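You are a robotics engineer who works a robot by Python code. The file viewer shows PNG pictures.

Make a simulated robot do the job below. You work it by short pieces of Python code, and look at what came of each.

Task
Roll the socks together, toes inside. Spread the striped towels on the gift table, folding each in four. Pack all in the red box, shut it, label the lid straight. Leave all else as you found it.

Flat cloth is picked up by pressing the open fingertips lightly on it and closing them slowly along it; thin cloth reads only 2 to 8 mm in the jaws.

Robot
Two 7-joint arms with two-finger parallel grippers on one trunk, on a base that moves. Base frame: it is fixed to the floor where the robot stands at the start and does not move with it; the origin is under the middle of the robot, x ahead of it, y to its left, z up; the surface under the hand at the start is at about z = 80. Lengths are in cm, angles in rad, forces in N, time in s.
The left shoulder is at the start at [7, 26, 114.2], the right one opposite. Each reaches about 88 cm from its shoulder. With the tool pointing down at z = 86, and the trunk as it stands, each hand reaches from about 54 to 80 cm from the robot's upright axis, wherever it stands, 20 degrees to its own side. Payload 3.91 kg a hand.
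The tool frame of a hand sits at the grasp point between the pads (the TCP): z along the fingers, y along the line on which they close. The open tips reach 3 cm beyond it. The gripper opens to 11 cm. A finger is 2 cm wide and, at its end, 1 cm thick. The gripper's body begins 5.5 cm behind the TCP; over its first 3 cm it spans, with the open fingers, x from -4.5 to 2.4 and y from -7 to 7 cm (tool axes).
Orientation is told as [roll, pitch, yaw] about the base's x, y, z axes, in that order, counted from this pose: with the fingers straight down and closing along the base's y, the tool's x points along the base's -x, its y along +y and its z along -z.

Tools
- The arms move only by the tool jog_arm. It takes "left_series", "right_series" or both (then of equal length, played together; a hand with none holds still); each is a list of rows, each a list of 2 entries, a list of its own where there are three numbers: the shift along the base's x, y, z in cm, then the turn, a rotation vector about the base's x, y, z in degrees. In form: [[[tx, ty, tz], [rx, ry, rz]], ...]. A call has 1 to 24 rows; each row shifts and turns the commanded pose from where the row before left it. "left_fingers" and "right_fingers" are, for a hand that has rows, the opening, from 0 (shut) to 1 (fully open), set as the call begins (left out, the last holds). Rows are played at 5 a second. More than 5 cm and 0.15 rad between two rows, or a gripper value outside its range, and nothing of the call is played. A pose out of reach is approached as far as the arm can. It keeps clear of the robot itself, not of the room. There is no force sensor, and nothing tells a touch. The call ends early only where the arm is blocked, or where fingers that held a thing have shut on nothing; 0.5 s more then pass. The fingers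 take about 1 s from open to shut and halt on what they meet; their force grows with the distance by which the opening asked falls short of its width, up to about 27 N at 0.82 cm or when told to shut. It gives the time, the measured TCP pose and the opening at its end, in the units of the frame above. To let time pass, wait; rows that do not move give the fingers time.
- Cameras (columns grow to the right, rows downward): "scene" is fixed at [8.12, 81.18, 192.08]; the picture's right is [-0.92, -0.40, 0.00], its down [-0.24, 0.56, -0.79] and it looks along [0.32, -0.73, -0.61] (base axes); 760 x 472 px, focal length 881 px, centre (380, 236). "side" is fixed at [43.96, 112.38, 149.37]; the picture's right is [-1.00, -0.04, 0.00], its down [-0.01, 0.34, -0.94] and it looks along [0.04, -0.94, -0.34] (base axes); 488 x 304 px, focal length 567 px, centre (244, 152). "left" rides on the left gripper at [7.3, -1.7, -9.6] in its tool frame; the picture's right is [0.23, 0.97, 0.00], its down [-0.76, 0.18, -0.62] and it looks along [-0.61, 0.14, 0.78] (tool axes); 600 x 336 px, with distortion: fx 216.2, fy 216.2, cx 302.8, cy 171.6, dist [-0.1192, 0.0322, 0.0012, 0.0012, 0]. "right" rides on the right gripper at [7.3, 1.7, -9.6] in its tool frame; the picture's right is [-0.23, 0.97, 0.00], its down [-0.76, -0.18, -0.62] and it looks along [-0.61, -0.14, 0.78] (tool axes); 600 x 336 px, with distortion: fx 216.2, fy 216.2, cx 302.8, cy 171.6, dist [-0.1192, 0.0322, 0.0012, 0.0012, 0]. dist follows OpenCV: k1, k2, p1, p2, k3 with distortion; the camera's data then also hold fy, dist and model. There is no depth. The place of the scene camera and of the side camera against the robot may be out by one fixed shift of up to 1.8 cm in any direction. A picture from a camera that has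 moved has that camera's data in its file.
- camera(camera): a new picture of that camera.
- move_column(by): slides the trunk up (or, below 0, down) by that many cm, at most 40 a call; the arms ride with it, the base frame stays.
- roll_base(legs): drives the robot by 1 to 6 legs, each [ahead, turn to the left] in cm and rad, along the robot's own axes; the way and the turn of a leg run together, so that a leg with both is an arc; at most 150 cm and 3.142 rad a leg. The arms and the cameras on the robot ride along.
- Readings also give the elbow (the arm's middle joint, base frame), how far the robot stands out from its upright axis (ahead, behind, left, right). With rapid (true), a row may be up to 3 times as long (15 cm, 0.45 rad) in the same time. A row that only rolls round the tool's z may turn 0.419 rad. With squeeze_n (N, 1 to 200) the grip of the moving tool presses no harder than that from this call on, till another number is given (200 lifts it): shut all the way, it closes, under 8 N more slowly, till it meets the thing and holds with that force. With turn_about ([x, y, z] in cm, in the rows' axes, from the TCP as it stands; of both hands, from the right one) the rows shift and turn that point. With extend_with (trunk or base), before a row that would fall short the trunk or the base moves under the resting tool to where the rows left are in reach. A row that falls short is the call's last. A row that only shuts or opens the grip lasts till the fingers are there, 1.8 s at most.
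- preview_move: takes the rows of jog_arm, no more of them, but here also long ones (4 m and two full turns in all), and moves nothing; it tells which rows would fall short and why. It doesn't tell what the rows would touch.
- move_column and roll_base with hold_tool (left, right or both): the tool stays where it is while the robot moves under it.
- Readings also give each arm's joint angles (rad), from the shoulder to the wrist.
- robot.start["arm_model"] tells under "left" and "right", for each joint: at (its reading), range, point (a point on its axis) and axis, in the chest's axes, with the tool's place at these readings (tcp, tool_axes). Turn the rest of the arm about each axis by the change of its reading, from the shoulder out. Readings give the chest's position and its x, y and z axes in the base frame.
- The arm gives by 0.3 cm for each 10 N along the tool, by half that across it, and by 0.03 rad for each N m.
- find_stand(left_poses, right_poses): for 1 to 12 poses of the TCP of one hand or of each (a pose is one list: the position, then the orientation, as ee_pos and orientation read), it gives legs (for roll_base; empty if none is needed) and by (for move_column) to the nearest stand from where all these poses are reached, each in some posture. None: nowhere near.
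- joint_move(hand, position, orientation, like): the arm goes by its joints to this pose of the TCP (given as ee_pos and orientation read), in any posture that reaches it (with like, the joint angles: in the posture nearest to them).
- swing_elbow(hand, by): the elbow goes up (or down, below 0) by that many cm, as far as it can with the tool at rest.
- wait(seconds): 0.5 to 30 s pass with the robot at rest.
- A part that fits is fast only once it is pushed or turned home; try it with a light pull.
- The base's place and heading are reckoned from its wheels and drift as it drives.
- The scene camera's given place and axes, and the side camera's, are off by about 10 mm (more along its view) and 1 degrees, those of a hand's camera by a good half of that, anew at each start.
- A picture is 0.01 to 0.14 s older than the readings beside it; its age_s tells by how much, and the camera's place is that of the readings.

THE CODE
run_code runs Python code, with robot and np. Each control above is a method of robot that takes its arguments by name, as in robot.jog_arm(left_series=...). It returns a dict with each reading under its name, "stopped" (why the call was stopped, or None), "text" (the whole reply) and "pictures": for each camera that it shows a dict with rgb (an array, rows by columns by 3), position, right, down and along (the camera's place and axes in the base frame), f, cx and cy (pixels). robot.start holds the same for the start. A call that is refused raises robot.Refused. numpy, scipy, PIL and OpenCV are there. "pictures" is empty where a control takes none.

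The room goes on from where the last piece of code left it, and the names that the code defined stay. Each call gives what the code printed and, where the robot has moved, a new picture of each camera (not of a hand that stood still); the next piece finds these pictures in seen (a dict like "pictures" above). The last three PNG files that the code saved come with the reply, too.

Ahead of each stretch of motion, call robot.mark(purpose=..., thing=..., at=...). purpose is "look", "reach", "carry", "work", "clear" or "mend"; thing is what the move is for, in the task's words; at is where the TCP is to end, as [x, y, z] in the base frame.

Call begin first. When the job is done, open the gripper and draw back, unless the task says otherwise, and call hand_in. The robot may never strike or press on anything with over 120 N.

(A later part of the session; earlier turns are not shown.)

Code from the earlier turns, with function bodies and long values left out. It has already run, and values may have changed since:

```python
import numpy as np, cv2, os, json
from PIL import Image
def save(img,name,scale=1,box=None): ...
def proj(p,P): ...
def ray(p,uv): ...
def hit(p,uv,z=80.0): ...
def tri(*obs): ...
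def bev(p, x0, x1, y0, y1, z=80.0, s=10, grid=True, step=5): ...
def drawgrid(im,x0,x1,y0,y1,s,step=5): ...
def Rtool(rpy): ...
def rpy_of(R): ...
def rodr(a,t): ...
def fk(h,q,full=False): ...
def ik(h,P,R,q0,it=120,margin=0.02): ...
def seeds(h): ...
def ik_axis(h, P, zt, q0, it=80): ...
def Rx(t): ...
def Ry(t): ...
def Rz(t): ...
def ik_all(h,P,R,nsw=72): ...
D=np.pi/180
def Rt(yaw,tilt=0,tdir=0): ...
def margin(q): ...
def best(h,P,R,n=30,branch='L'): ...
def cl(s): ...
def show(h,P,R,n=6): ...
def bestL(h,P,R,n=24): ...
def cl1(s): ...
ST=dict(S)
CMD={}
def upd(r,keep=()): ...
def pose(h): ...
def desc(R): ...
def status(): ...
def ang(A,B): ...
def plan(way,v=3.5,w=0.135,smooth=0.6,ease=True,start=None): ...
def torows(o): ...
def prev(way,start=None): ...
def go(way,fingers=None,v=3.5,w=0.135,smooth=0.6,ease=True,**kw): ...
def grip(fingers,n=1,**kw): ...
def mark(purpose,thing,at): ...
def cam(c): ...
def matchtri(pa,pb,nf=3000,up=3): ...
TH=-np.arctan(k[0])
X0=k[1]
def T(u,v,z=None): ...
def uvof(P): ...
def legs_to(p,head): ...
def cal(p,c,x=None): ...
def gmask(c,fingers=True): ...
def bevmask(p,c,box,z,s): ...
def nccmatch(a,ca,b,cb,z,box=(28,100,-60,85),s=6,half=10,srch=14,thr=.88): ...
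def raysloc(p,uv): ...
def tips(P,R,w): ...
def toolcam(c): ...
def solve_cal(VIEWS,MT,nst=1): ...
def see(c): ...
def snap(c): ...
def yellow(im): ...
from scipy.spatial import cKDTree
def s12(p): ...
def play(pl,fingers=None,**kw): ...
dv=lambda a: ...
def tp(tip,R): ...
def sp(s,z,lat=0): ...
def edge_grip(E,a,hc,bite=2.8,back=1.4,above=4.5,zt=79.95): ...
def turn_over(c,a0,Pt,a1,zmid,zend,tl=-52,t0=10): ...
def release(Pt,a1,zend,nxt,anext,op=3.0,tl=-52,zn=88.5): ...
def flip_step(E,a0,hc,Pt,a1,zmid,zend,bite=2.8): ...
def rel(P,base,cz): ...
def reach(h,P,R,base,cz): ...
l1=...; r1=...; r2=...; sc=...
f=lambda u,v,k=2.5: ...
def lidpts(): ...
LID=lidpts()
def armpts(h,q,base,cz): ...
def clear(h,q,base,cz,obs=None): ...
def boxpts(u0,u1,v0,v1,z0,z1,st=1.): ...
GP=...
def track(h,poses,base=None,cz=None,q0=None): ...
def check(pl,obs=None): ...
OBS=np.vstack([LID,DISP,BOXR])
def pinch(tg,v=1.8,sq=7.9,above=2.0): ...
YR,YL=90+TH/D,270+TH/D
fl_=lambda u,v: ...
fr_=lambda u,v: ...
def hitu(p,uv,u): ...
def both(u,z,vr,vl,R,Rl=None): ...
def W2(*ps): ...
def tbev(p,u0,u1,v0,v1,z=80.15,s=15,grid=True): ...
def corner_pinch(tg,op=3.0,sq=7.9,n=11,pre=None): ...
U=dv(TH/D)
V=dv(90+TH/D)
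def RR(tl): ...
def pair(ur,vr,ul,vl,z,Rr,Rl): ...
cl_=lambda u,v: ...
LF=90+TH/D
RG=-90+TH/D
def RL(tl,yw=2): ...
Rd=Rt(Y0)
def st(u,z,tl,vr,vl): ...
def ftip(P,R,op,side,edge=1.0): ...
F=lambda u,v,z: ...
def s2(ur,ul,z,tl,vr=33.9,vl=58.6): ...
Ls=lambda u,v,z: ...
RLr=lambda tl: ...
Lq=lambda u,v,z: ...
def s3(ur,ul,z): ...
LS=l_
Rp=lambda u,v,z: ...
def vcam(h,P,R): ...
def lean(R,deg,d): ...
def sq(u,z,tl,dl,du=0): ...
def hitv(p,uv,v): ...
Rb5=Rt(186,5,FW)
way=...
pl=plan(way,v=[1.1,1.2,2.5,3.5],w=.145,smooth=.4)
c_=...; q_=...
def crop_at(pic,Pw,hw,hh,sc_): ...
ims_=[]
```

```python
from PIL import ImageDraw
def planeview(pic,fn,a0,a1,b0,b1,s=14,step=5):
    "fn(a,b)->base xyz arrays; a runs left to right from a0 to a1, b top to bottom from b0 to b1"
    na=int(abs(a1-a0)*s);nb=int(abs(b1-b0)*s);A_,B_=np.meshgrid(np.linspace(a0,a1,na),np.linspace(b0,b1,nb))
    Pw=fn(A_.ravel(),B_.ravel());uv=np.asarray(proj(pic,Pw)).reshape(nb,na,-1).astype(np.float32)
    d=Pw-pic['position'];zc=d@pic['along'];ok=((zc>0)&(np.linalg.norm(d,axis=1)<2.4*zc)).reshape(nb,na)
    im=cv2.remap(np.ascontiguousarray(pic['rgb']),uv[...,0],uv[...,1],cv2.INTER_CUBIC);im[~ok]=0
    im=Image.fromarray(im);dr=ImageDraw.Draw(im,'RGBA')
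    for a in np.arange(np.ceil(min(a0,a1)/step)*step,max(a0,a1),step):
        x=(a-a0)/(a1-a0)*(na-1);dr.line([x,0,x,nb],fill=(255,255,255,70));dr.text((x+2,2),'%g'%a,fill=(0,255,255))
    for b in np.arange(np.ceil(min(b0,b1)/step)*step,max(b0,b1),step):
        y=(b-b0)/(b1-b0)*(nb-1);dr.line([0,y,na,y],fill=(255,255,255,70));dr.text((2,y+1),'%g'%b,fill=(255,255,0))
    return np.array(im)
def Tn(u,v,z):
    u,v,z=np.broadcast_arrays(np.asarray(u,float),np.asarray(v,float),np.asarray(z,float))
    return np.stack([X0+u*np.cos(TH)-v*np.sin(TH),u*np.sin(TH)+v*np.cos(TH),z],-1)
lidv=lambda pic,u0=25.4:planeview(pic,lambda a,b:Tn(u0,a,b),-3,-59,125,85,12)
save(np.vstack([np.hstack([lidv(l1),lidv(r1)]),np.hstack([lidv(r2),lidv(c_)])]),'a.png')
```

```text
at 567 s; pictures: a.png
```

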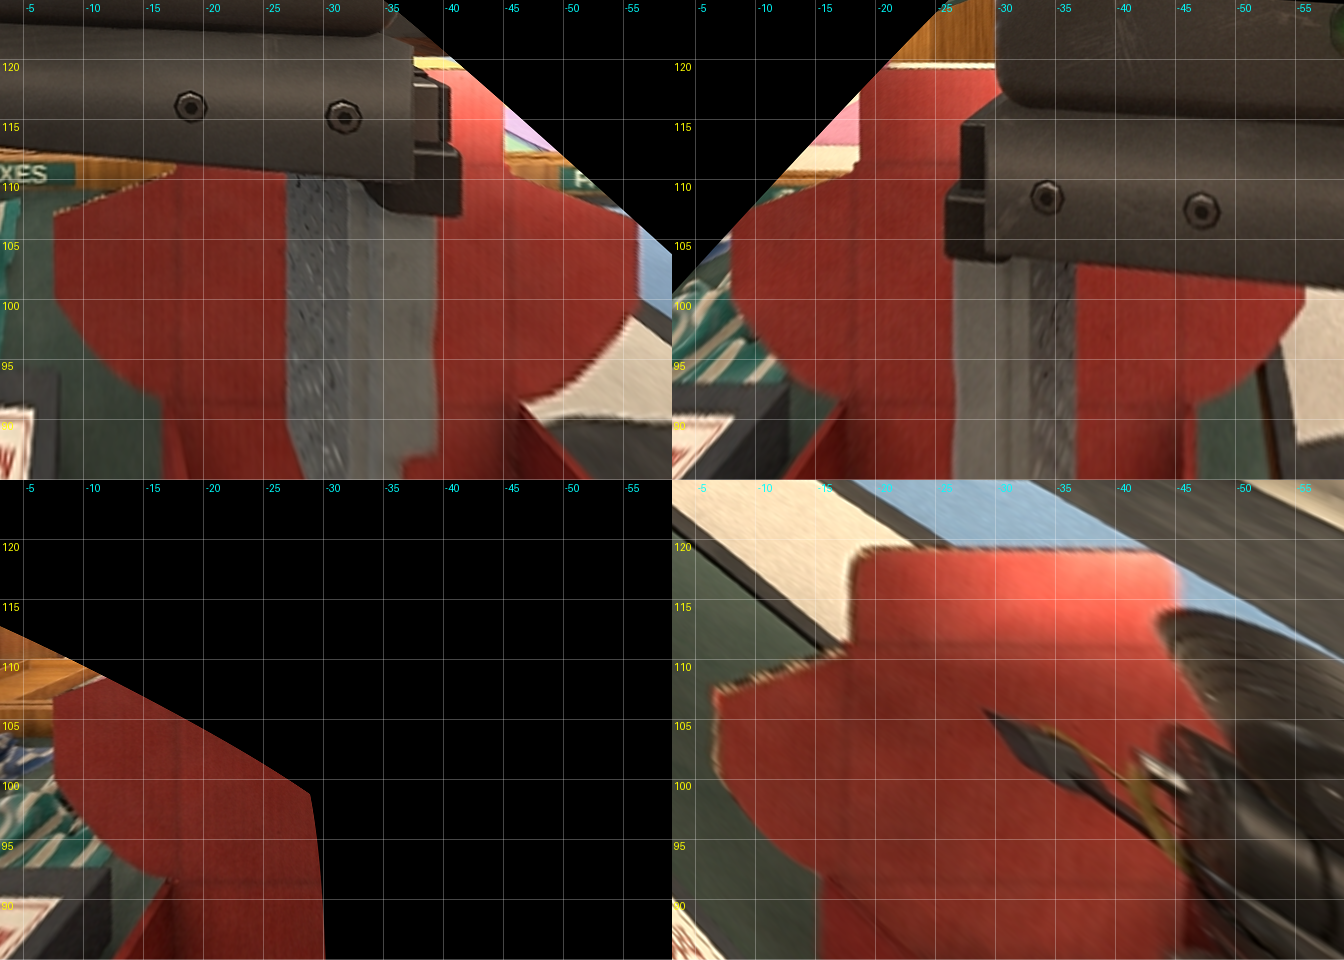

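```python
def B2W(xr,yr,z,b=None):
    b=ST['robot x, y, heading'] if b is None else b;return np.r_[np.array(b[:2])+Rz(b[2])[:2,:2]@[xr,yr],z]
hd_=np.degrees(ST['robot x, y, heading'][2])
Rs_=Rt(188)
way={'left':[tp(T(19,64.85,85),Rs_),tp(T(19,64.85,82.3),Rs_),tp(T(19,64.85,80.2),Rs_)],
     'right':[tp(T(11.5,-6,100),Rt(176)),tp(T(10,3,103),Rt(160)),tp(B2W(38,-19,104),Rt(hd_+150))]}
print(uvof(B2W(38,-19,104)))
pl=plan(way,v=[4,3,1.8],smooth=.6);check(pl)
if 'every row' in prev(way):
    mark('reach','socks',T(19,64.85,83.2))
    play(pl,{'left':11,'right':0.0},squeeze_n=200)
    print('press',(pose('left')[0]-CMD['left'][0]).round(2))
    grip({'left':5.0},n=8,squeeze_n=7.9);status()
    p=snap('left');save(p['rgb'],'a.png',2)
```

```text
[  8.88711525   6.77811472 104.        ]
left rows 11 hand clearance 53.8 arm axis clearance 61.1 ik ok True
right rows 11 hand clearance 2.7 arm axis clearance 13.0 ik ok True
preview: every row is in reach
press [-0.    0.11 -0.08]
t 574.9 stopped None base [8.92, 29.57, -0.078] chest [8.73, 29.99, 130.18]
  left [49.32, 66.57, 83.15] yaw/tilt/dir [-172.1, 0.2, -172.0] grip 4.99 q [1.39, 0.98, -2.16, 1.93, -0.9, -0.34, -0.5]
  right [45.25, 7.56, 106.94] yaw/tilt/dir [145.3, 0.1, -35.0] grip 0.0 q [1.95, 0.5, -1.96, 2.39, -1.2, 0.08, 0.8]
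at 575 s; pictures: scene, right, left, side, a.png
```

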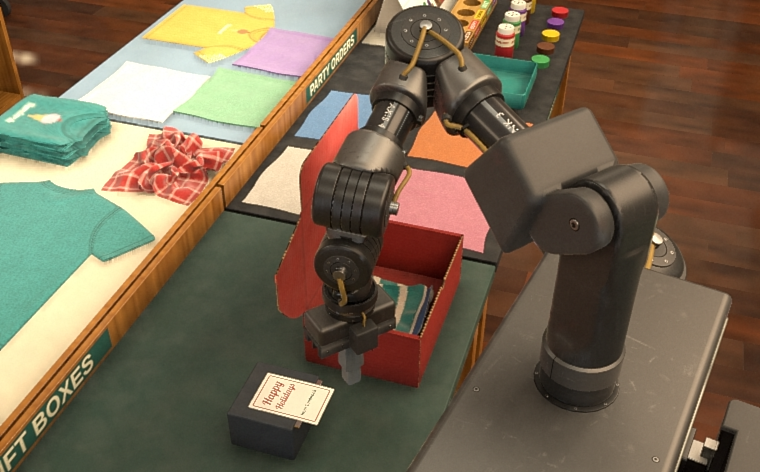

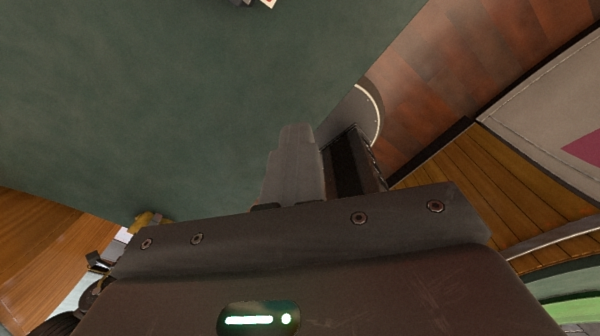

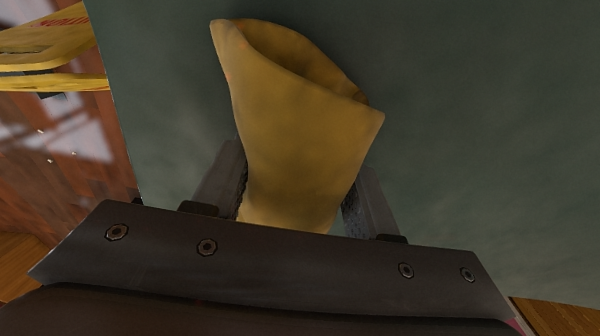

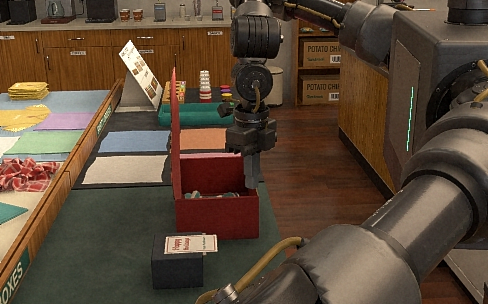

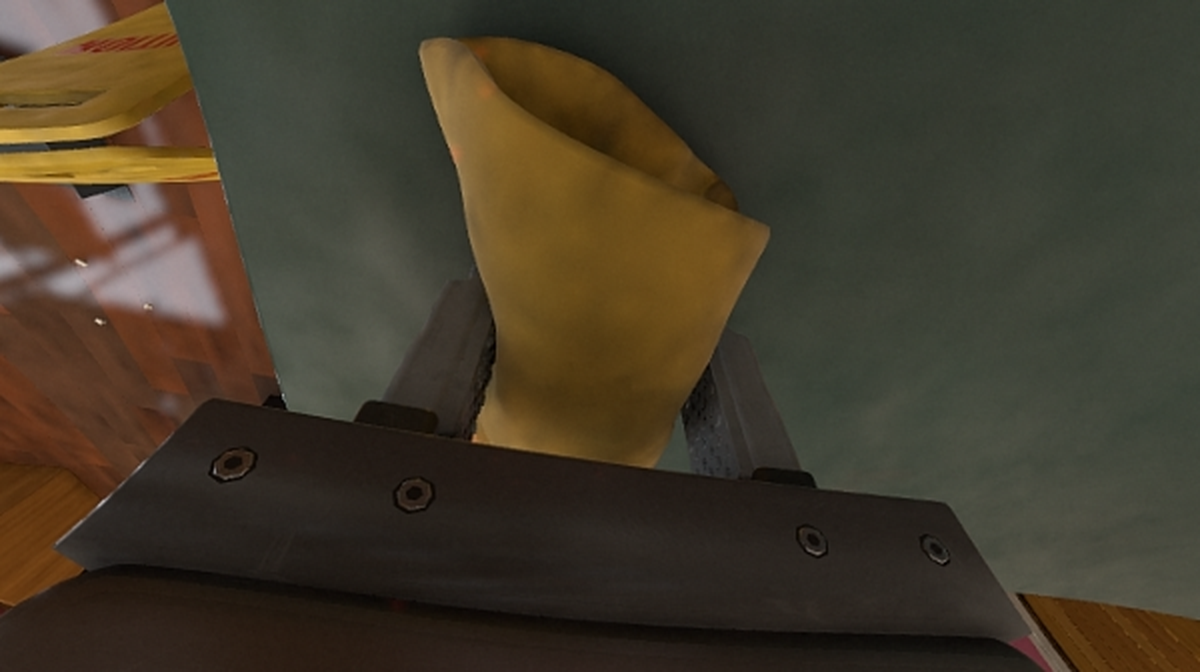

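```python
grip({'left':4.0},n=3,squeeze_n=7.9);print(ST['left_grip_width'])
pA=snap('left')
mark('carry','socks',T(15.5,-30,87))
go({'left':[tp(T(19,64.85,85),Rs_)]},fingers={'left':4.0},v=1.5);print(ST['left_grip_width'])
p=snap('left');q_=snap('right');save(np.hstack([pA['rgb'][:240,160:440],p['rgb'][:240,160:440]]),'a.png',2.5);save(q_['rgb'],'b.png',10,(90,185,200,250))
```

```text
3.97
3.94
at 578 s; pictures: scene, left, side, a.png, b.png
```

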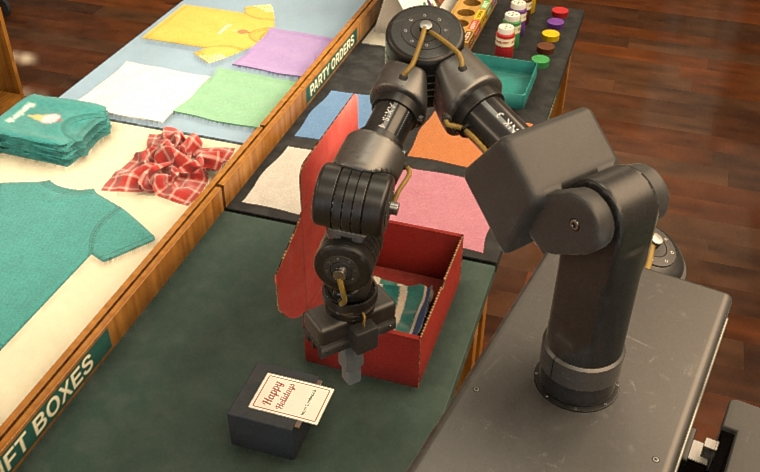

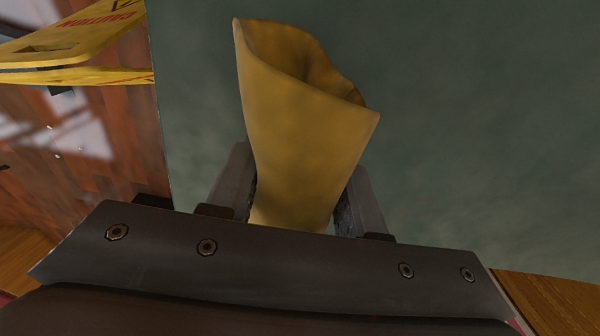

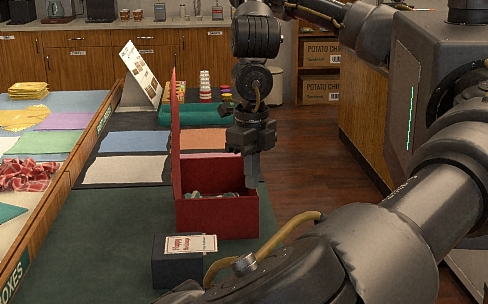

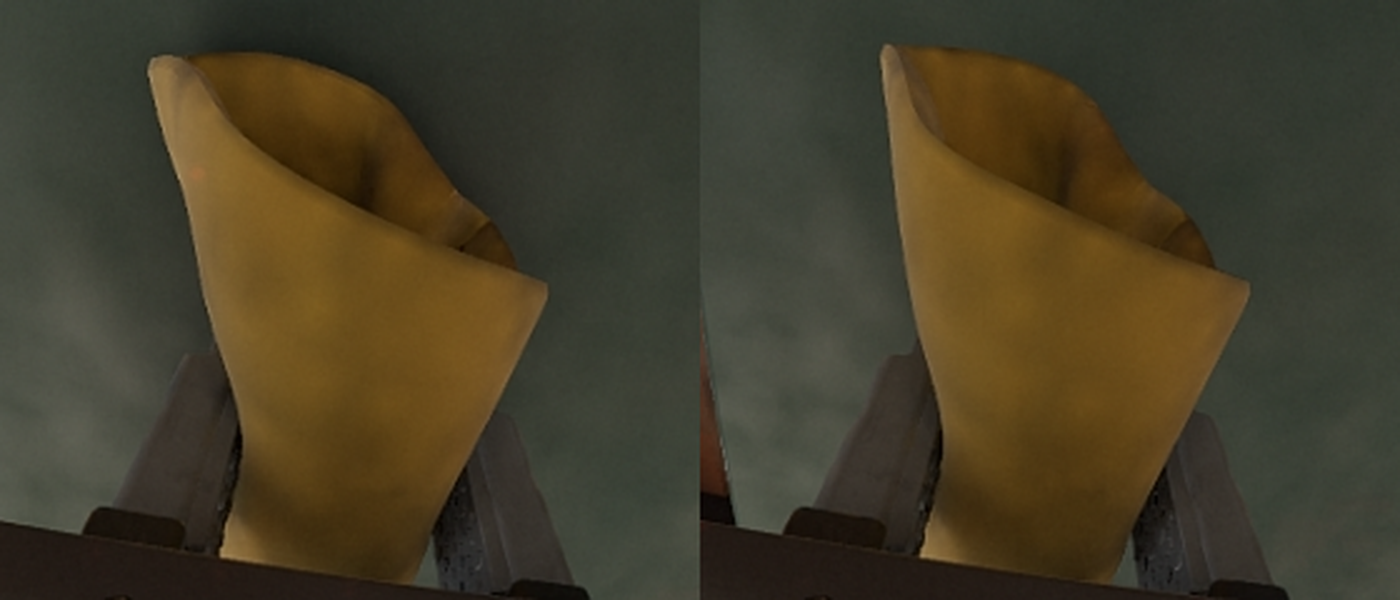

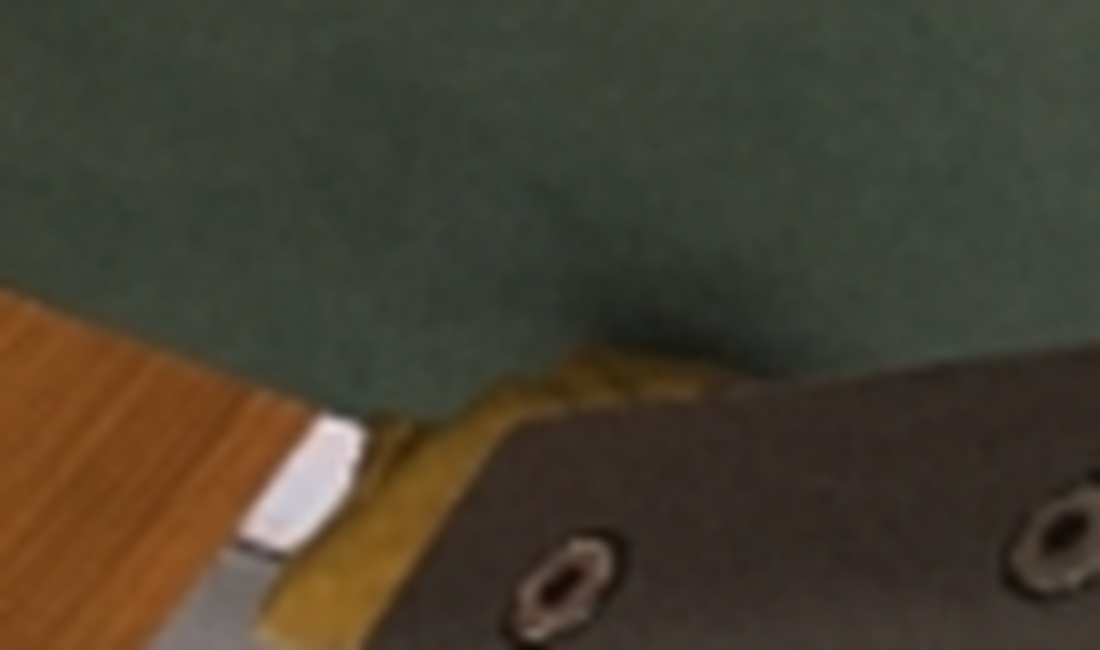

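```python
for uv in [(150,219.5),(163,222),(128,226.5)]:
    print(uv,[hitv(q_,uv,v_).round(1).tolist() for v_ in (60,63,66,69)])
print(proj(q_,T(19,62,85)),proj(q_,T(13,62,85)),proj(q_,T(13,65,80)))
```

```text
(150, 219.5) [[20.3, 60.0, 83.4], [20.7, 63.0, 81.7], [21.1, 66.0, 80.0], [21.5, 69.0, 78.3]]
(163, 222) [[17.1, 60.0, 82.6], [17.3, 63.0, 80.9], [17.6, 66.0, 79.1], [17.8, 69.0, 77.4]]
(128, 226.5) [[23.8, 60.0, 87.4], [24.3, 63.0, 85.9], [24.9, 66.0, 84.4], [25.5, 69.0, 82.9]]
[150.44150853 229.92905599] [172.08838455 238.43966616] [177.21062923 228.79314165]
at 578 s; pictures: none, as the robot has not moved
```

```python
way={'left':[tp(T(18.6,60,93),Rs_),tp(T(17,46,101),Rt(182)),tp(B2W(40,9,103),Rt(hd_+180))]}
if 'every row' in prev(way):
    go(way,fingers={'left':4.0},v=3.5,smooth=.9);status()
    p=snap('left');s_=snap('side');save(p['rgb'],'a.png',2);save(s_['rgb'],'b.png',6,(130,180,300,304))
```

```text
preview: every row is in reach
t 581.2 stopped None base [8.92, 29.57, -0.078] chest [8.74, 30.01, 130.2]
  left [49.47, 35.46, 105.97] yaw/tilt/dir [175.7, 0.0, 0.0] grip 3.94 q [1.89, 0.19, -1.9, 2.15, -1.18, 0.12, 0.36]
  right [45.23, 7.59, 106.92] yaw/tilt/dir [145.3, 0.1, -35.0] grip 0.0 q [1.95, 0.5, -1.96, 2.39, -1.2, 0.08, 0.8]
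at 582 s; pictures: scene, left, side, a.png, b.png
```

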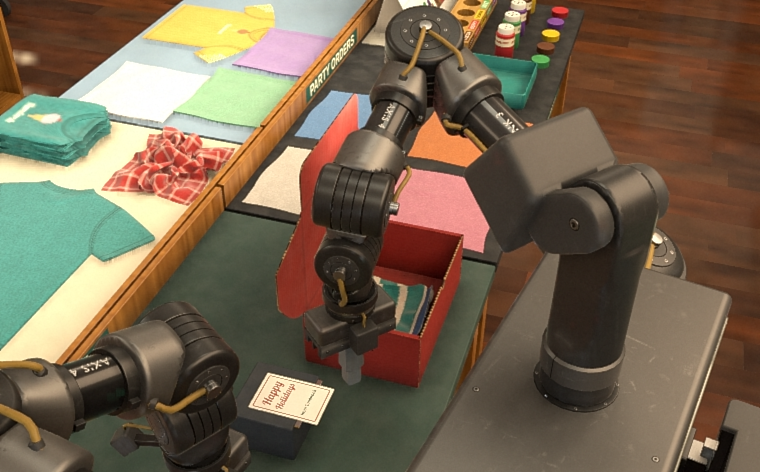

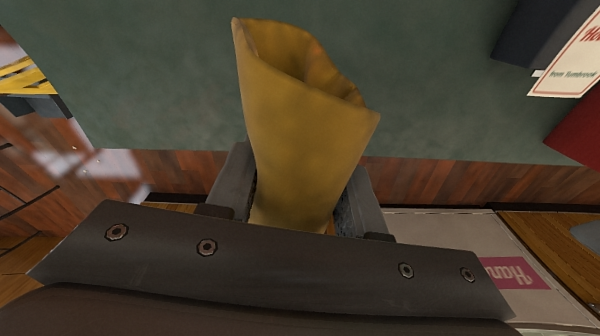

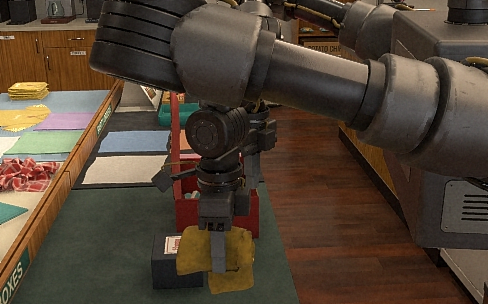

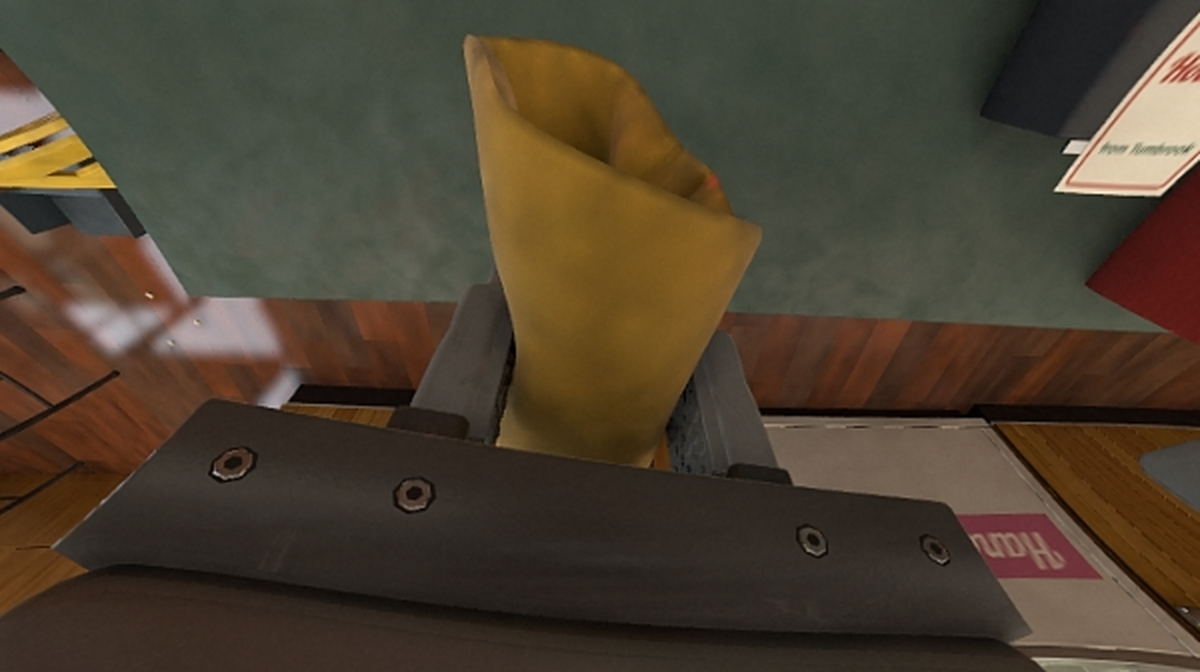

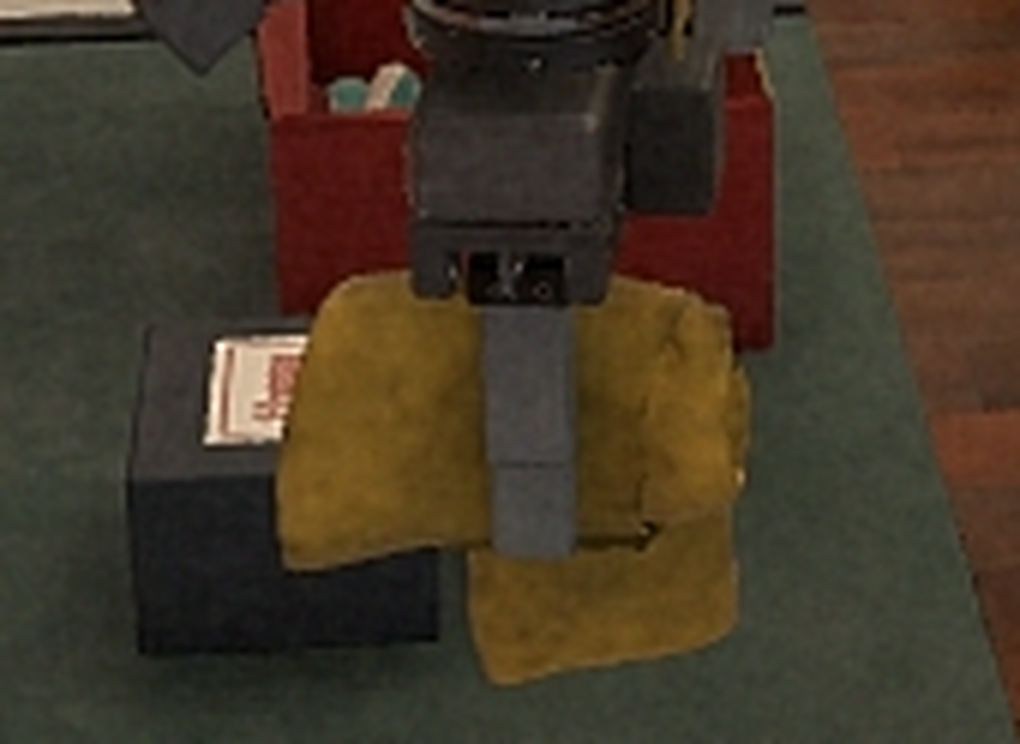

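```python
tgt=T(-31,-30.8);lg=legs_to(tgt,TH);print(lg)
b=list(ST['robot x, y, heading']);czn=ST['chest position'][2]
def bodypts(b):
    o={}
    for h in ('left','right'):
        q=np.array(ST[h+'_joint angles']);a=armpts(h,q,b,czn);o[h+' arm']=np.vstack([np.linspace(a[i],a[i+1],10) for i in range(4)])
        P,R=pose(h);b00=ST['robot x, y, heading'];M=Rz(b[2]-b00[2]);P2=M@(P-[b00[0],b00[1],0])+[b[0],b[1],0]
        o[h+' hand']=np.vstack([GP,[[0,0,3],[0,0,8],[6,0,3],[-6,0,3]]])@(M@R).T+P2
    return o
tr=cKDTree(OBS);mn={}
for d_,t_ in lg:
    for i in range(40):
        b[2]+=t_/40;b[0]+=d_/40*np.cos(b[2]);b[1]+=d_/40*np.sin(b[2])
        for k,v_ in bodypts(b).items():
            g=tr.query(v_)[0].min()
            if g<mn.get(k,(99,))[0]: mn[k]=(round(g,1),uvof(np.array(b[:2])).round(0).tolist(),round(b[2],2))
print(mn)
print({k:(uvof(v_).min(0).round(0),uvof(v_).max(0).round(0)) for k,v_ in bodypts(b).items()})
```

```text
[[0, -1.4825940399302031], [63.43420271730146, 0], [0, 1.6649243536139462]]
{'left arm': (np.float64(15.9), [-31.0, -31.0], -0.15), 'left hand': (np.float64(5.1), [-31.0, -31.0], -0.15), 'right arm': (np.float64(19.9), [-31.0, -31.0], 0.1), 'right hand': (np.float64(8.3), [-31.0, -31.0], 0.1)}
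{'left arm': (array([-24., -22., 115.]), array([ 12.,  -0., 141.])), 'left hand': (array([  3., -29.,  98.]), array([ 19., -15., 118.])), 'right arm': (array([-24., -72., 116.]), array([  9., -50., 142.])), 'right hand': (array([ -1., -59.,  99.]), array([ 18., -42., 119.]))}
at 582 s; pictures: none, as the robot has not moved
```

```python
r=upd(robot.roll_base(legs=lg));print(r['stopped'],r['text'][:200]);status()
print(uvof(np.array(ST['robot x, y, heading'][:2])),uvof(pose('left')[0]),uvof(pose('right')[0]))
p=snap('left');q_=snap('right');c_=snap('scene');s_=snap('side')
save(np.hstack([tbev(p,-5,30,-55,-5,91.3,14),tbev(q_,-5,30,-55,-5,91.3,14)]),'a.png',1)
```

```text
None t: 621.5
left_ee_pos: [48.43, -20.87, 105.98]
left_orientation: [0.0, 0.0, -3.042]
left_grip_width: 3.92
left_joint angles: [1.888, 0.194, -1.897, 2.155, -1.185, 0.119, 0.363]
left_elbow: [49.1, 1.1, 
t 621.5 stopped None base [9.15, -33.34, 0.099] chest [9.24, -33.33, 130.2]
  left [48.43, -20.87, 105.98] yaw/tilt/dir [-174.3, 0.0, 0.0] grip 3.92 q [1.89, 0.19, -1.9, 2.15, -1.18, 0.12, 0.36]
  right [49.06, -49.08, 106.93] yaw/tilt/dir [155.6, 0.1, -114.0] grip 0.0 q [1.94, 0.5, -1.95, 2.39, -1.2, 0.08, 0.8]
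[-31.36064712 -30.23848717] [  9.00440907 -21.92695671 105.98      ] [  6.6931617  -50.04917454 106.93      ]
at 622 s; pictures: scene, right, left, side, a.png
```

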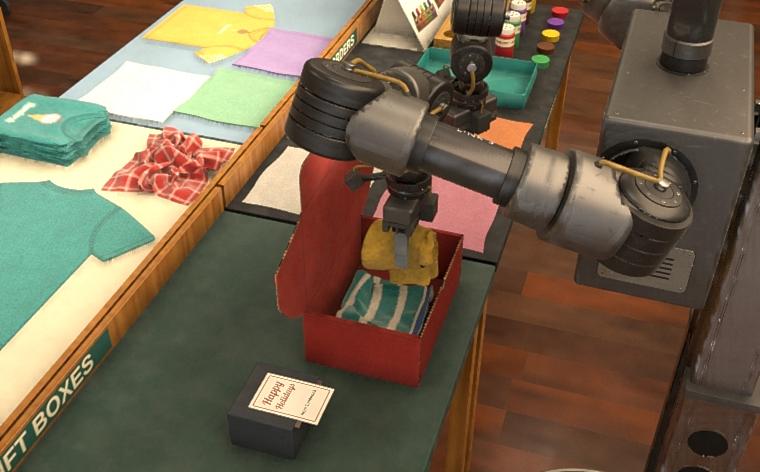

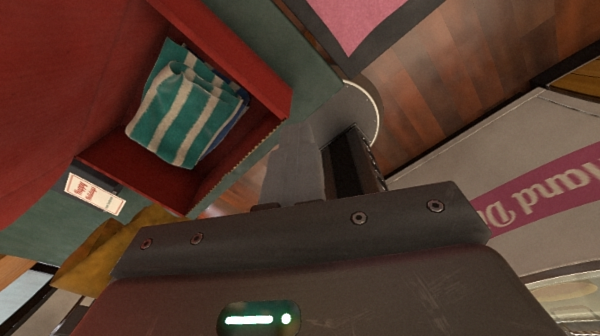

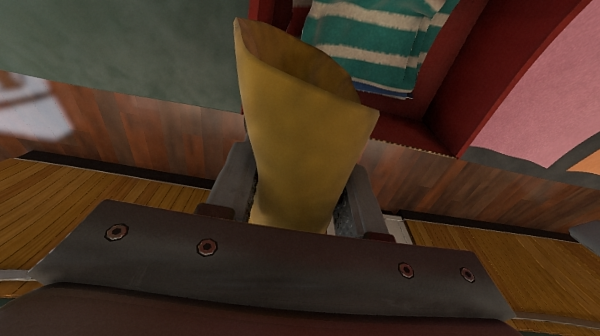

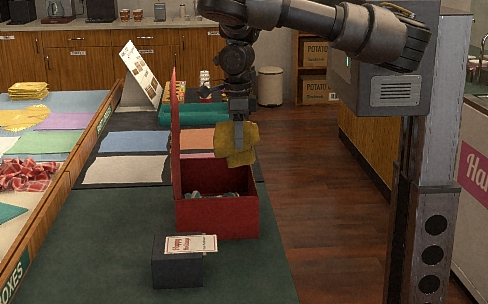

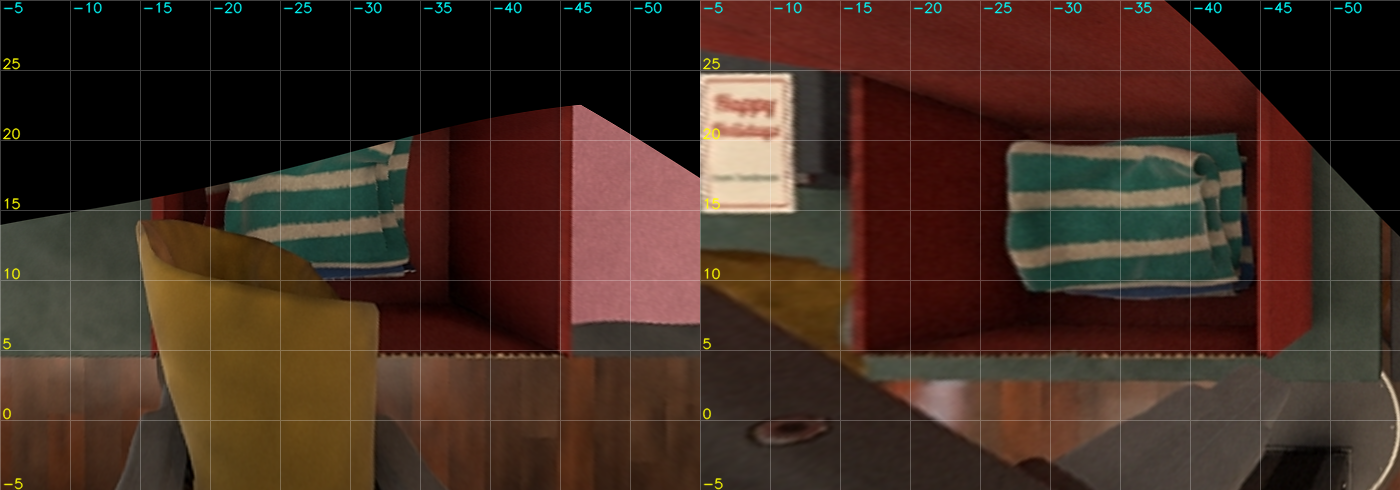

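```python
save(np.vstack([tbev(p,2,27,-49,-13,91.2,30),tbev(q_,2,27,-49,-13,91.2,30)]),'a.png',1)
save(np.vstack([np.hstack([tbev(pc,6,26,-44,-18,z_,18) for z_ in (81.5,83,84.5)]) for pc in (p,q_)]),'b.png',1)
```

```text
at 622 s; pictures: a.png, b.png
```

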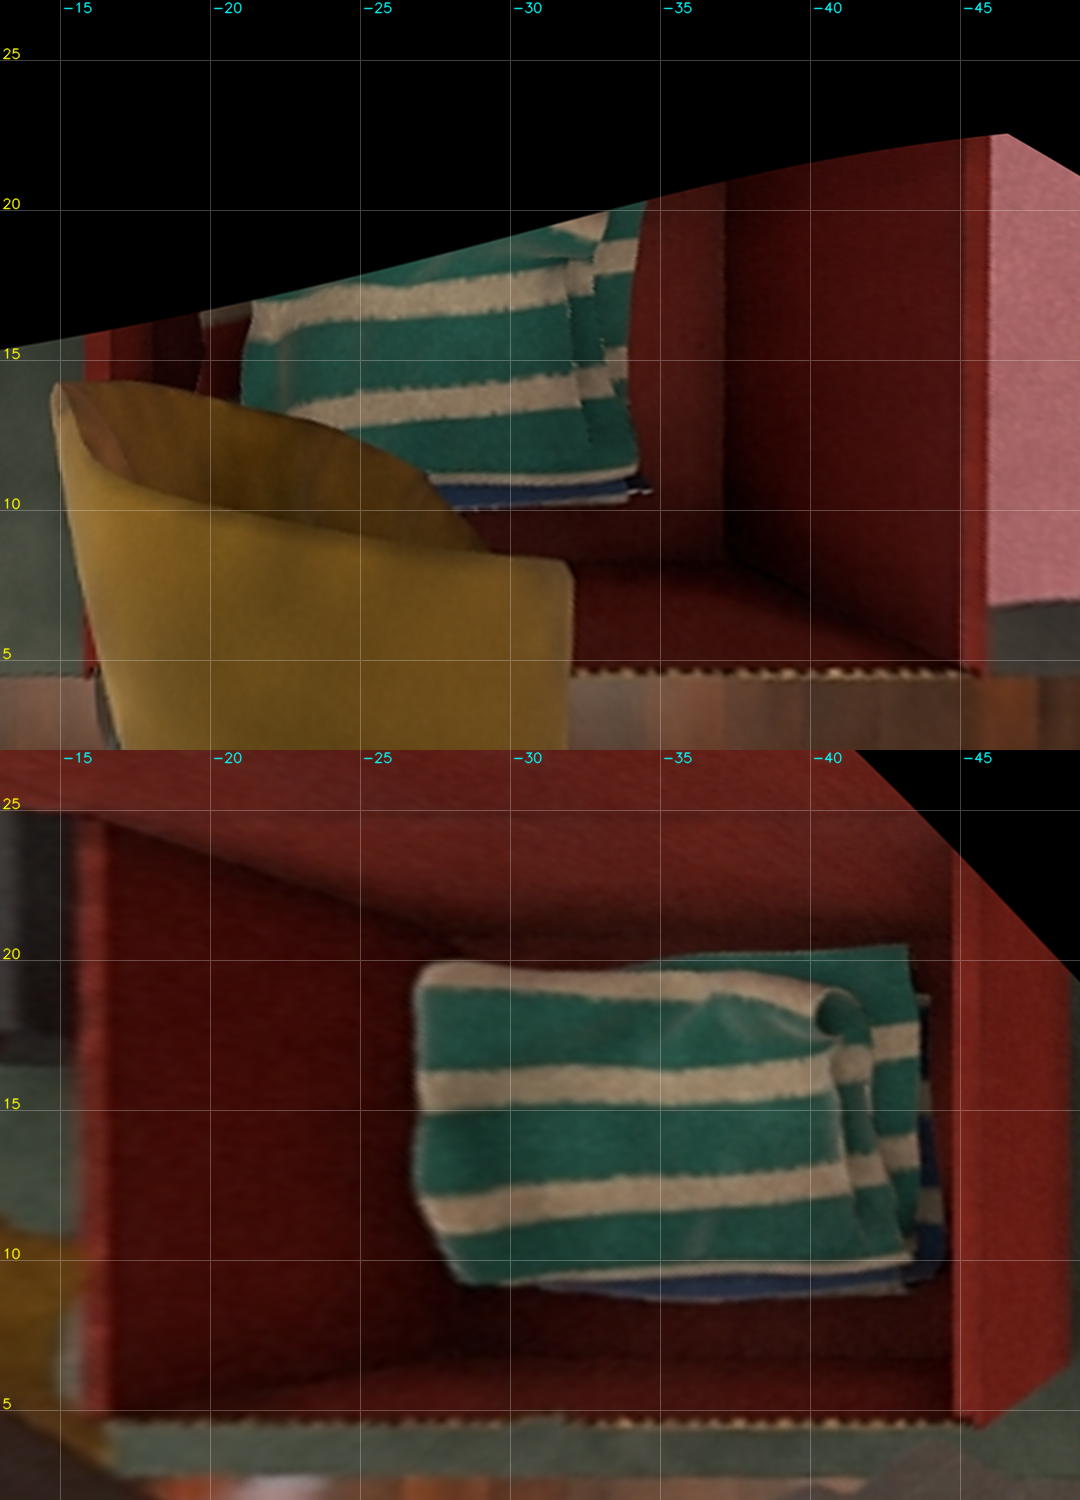

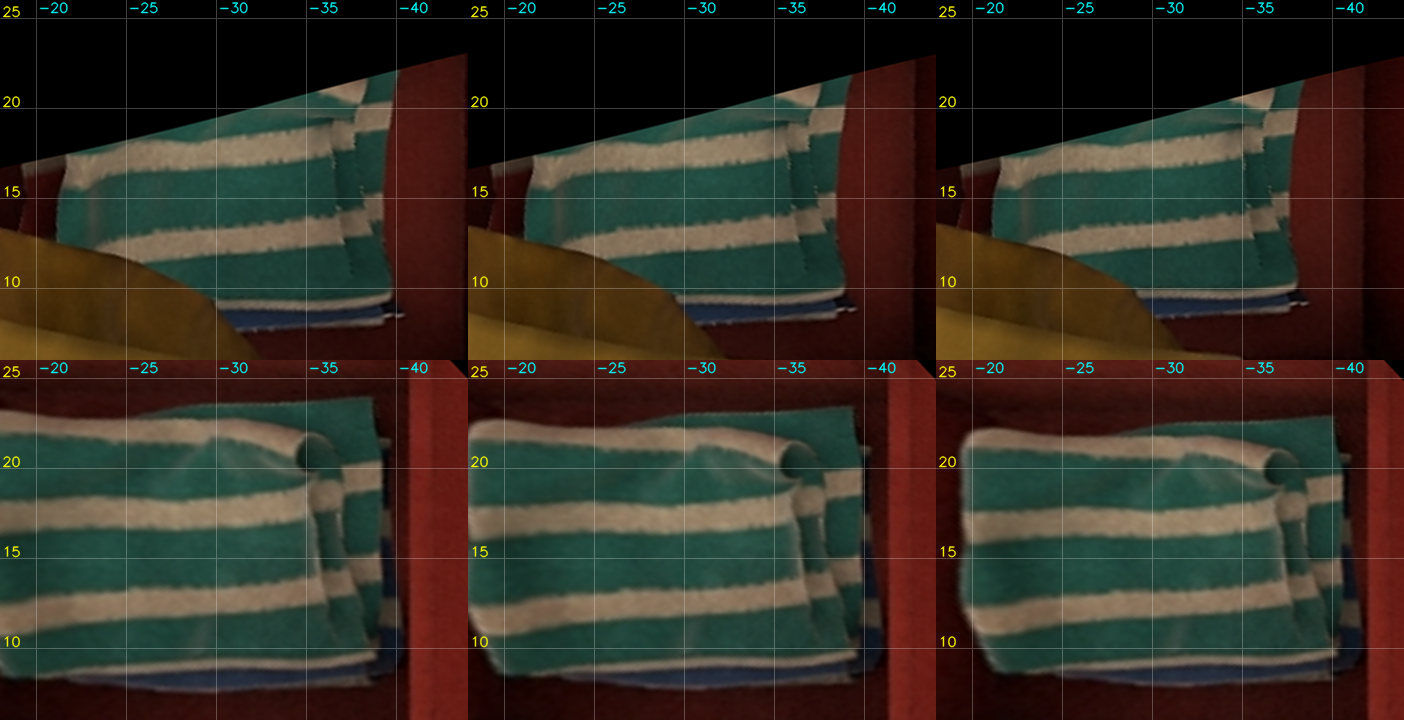

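```python
OBS0=OBS.copy();LID0=LID.copy()
OBS=OBS0+np.r_[-0.75*U[:2]+0.5*V[:2],0];LID=LID0+np.r_[-0.75*U[:2]+0.5*V[:2],0]
way={'left':[tp(T(13.3,-25,98),Rb5),tp(T(14.4,-26.3,91.5),Rb5),tp(T(14.6,-27.3,88.3),Rb5),tp(T(14.6,-31.5,84.3),Rb5)]}
pl=plan(way,v=[3.2,2.8,2,1.6],smooth=.7);check(pl)
if 'every row' in prev(way):
    mark('carry','socks',T(14.4,-31.5,87.3))
    play(pl,{'left':4.0});status()
    p=snap('left');q_=snap('right');c_=snap('scene');save(p['rgb'],'a.png',2);save(q_['rgb'],'b.png',4,(60,10,330,240));save(c_['rgb'],'c.png',6,(300,240,470,370))
```

```text
left rows 11 hand clearance 0.5 arm axis clearance 4.9 ik ok True
preview: every row is in reach
t 624.8 stopped None base [9.15, -33.34, 0.099] chest [9.24, -33.43, 129.78]
  left [54.71, -29.9, 87.28] yaw/tilt/dir [-173.8, 4.9, 5.0] grip 3.92 q [1.5, -0.11, -2.1, 1.56, -1.06, -0.15, 0.11]
  right [49.05, -49.18, 106.91] yaw/tilt/dir [155.6, 0.1, -114.0] grip 0.0 q [1.96, 0.5, -1.95, 2.39, -1.2, 0.1, 0.8]
at 625 s; pictures: scene, left, side, a.png, b.png, c.png
```

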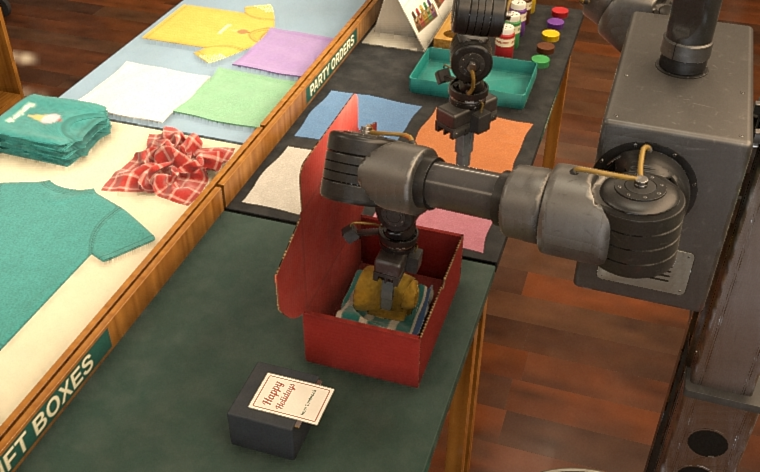

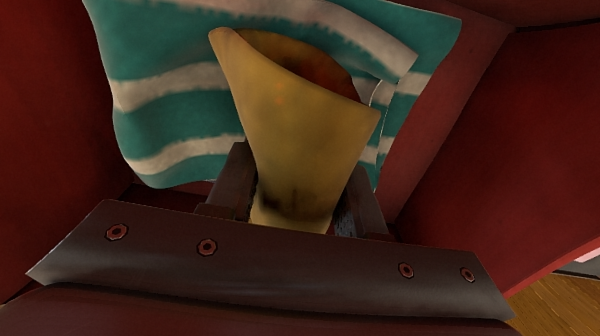

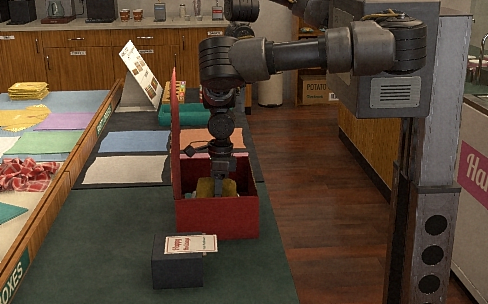

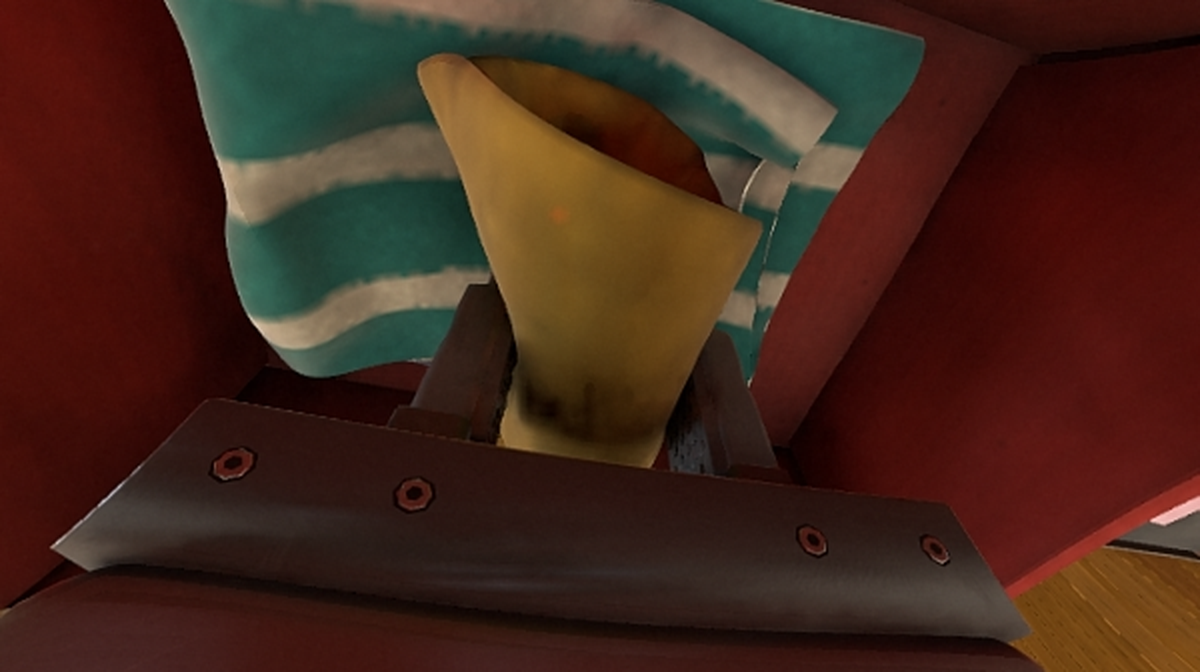

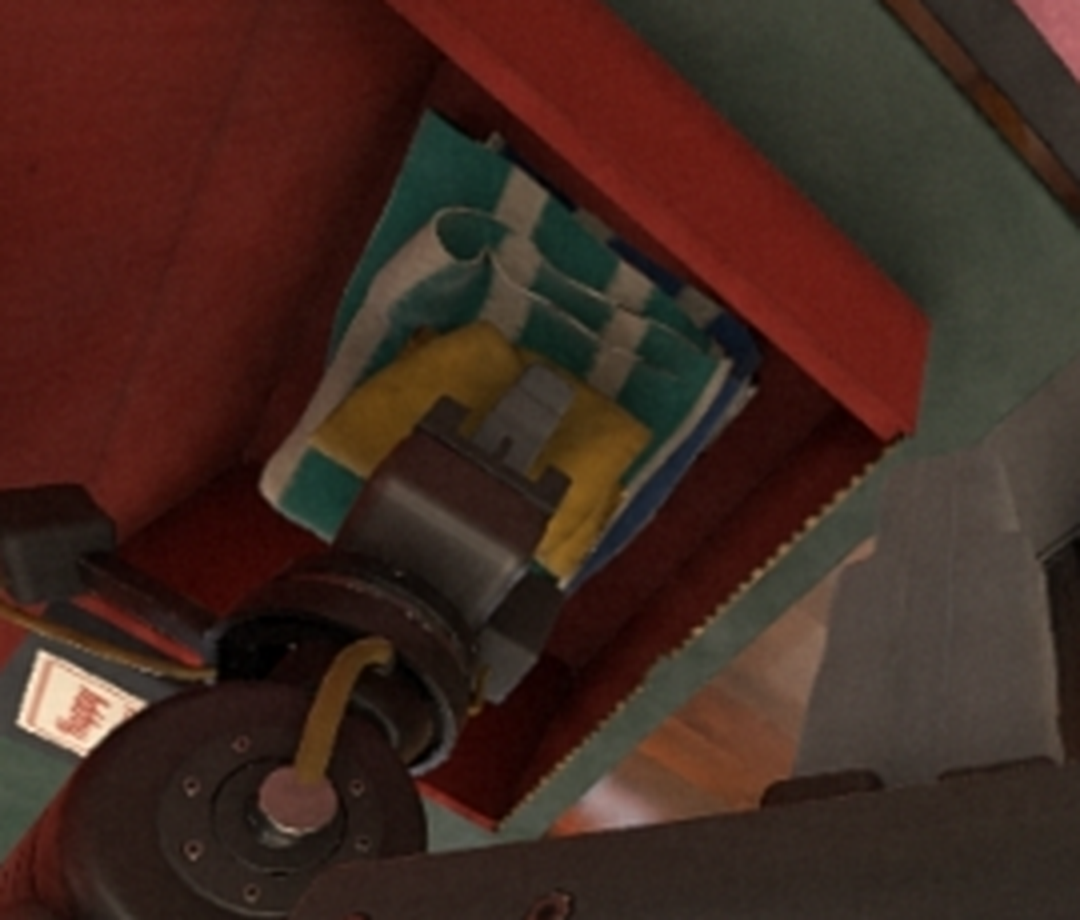

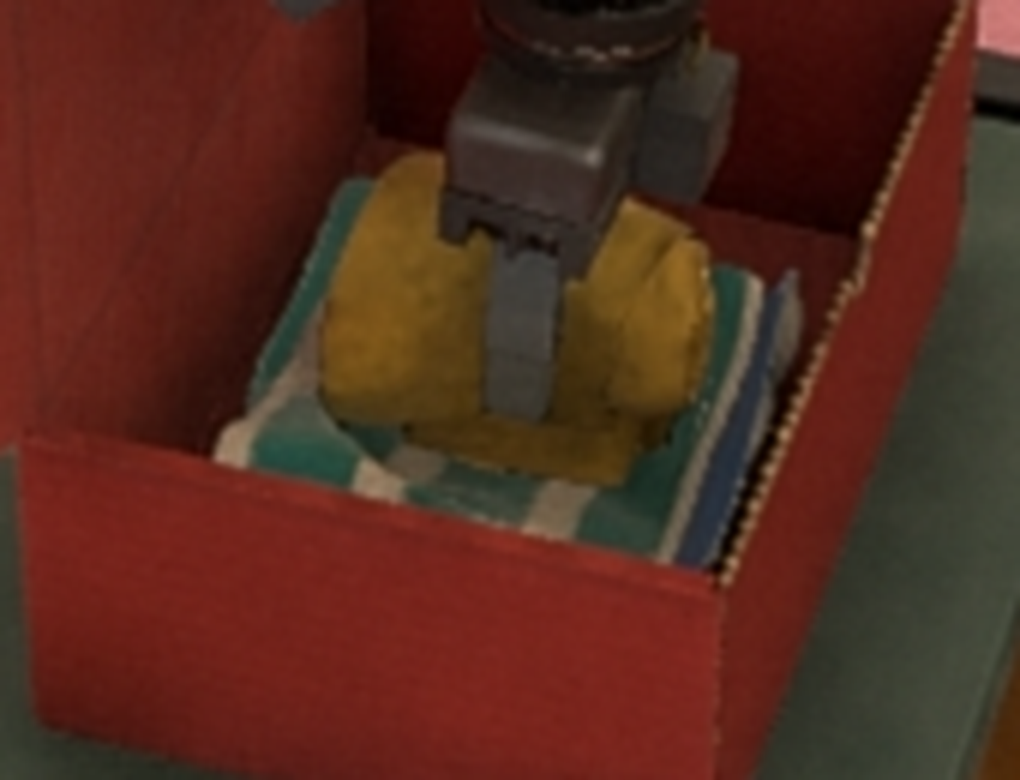

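```python
HU,HZ,LL,FL,VC,HW=24.75,91.2,20.1,8.1,-30.7,13.45   # hinge u,z; lid length; flap length; centre v; half width
WING=np.array([(0,.5),(2,1),(4,2),(6,3.5),(8,5.7),(10.4,9),(10.4,15.8),(0,19.8)])
def lidpt(s,d,v,phi):
    "s along lid from hinge, d normal (to the inside), phi deg forward from vertical -> u,v,z"
    c,sn=np.cos(phi*D),np.sin(phi*D);s,d,v=np.broadcast_arrays(np.asarray(s,float),np.asarray(d,float),np.asarray(v,float))
    return np.stack([HU-s*sn-d*c,v,HZ+s*c-d*sn],-1)
from matplotlib.path import Path as _P
def lidcloud(phi=0,beta=0,thl=0,thr=0,step=.5):
    o={}
    s,v=np.meshgrid(np.arange(0,LL+.01,step),np.arange(-HW,HW+.01,step));o['lid']=lidpt(s.ravel(),0,VC+v.ravel(),phi)
    t,v=np.meshgrid(np.arange(0,FL+.01,step),np.arange(-HW+.5,HW-.49,step));t=t.ravel();o['flap']=lidpt(LL+t*np.cos(beta*D),t*np.sin(beta*D),VC+v.ravel(),phi)
    d,s=np.meshgrid(np.arange(0,10.41,step),np.arange(0,20,step));d=d.ravel();s=s.ravel()
    k=(s>=np.interp(d,WING[:6,0],WING[:6,1]))&(s<=19.8-d*4/10.4);d=d[k];s=s[k]
    o['wl']=lidpt(s,d*np.sin(thl*D),VC+HW+d*np.cos(thl*D),phi);o['wr']=lidpt(s,d*np.sin(thr*D),VC-HW-d*np.cos(thr*D),phi)
    return {k:Tn(*a.T) for k,a in o.items()}
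bnow=ST['robot x, y, heading']
RLs=lambda ln=45,yw=0:Rt(YL+yw,ln,RG+yw);RRs=lambda ln=45,yw=0:Rt(YR+yw,ln,LF+yw)
for cz_ in (130,136):
  for ln in (30,45,60):
    print(cz_,ln,'L',[reach('left',*tp(T(*t),RLs(ln)),bnow,cz_) for t in [(23,-18,106),(29,-8.5,102),(20,-18,102),(12,-18,98)]],
      'R',[reach('right',*tp(T(*t),RRs(ln)),bnow,cz_) for t in [(26.5,-40,121),(26.5,-40,116.5),(18.5,-40,108),(29,-53,102),(20,-43.5,102),(12,-43.5,98)]])
```

```text
Traceback (most recent call last):
  File "code212", line 7, in <module>
    from matplotlib.path import Path as _P
ModuleNotFoundError: No module named 'matplotlib'
at 625 s; pictures: none, as the robot has not moved
```

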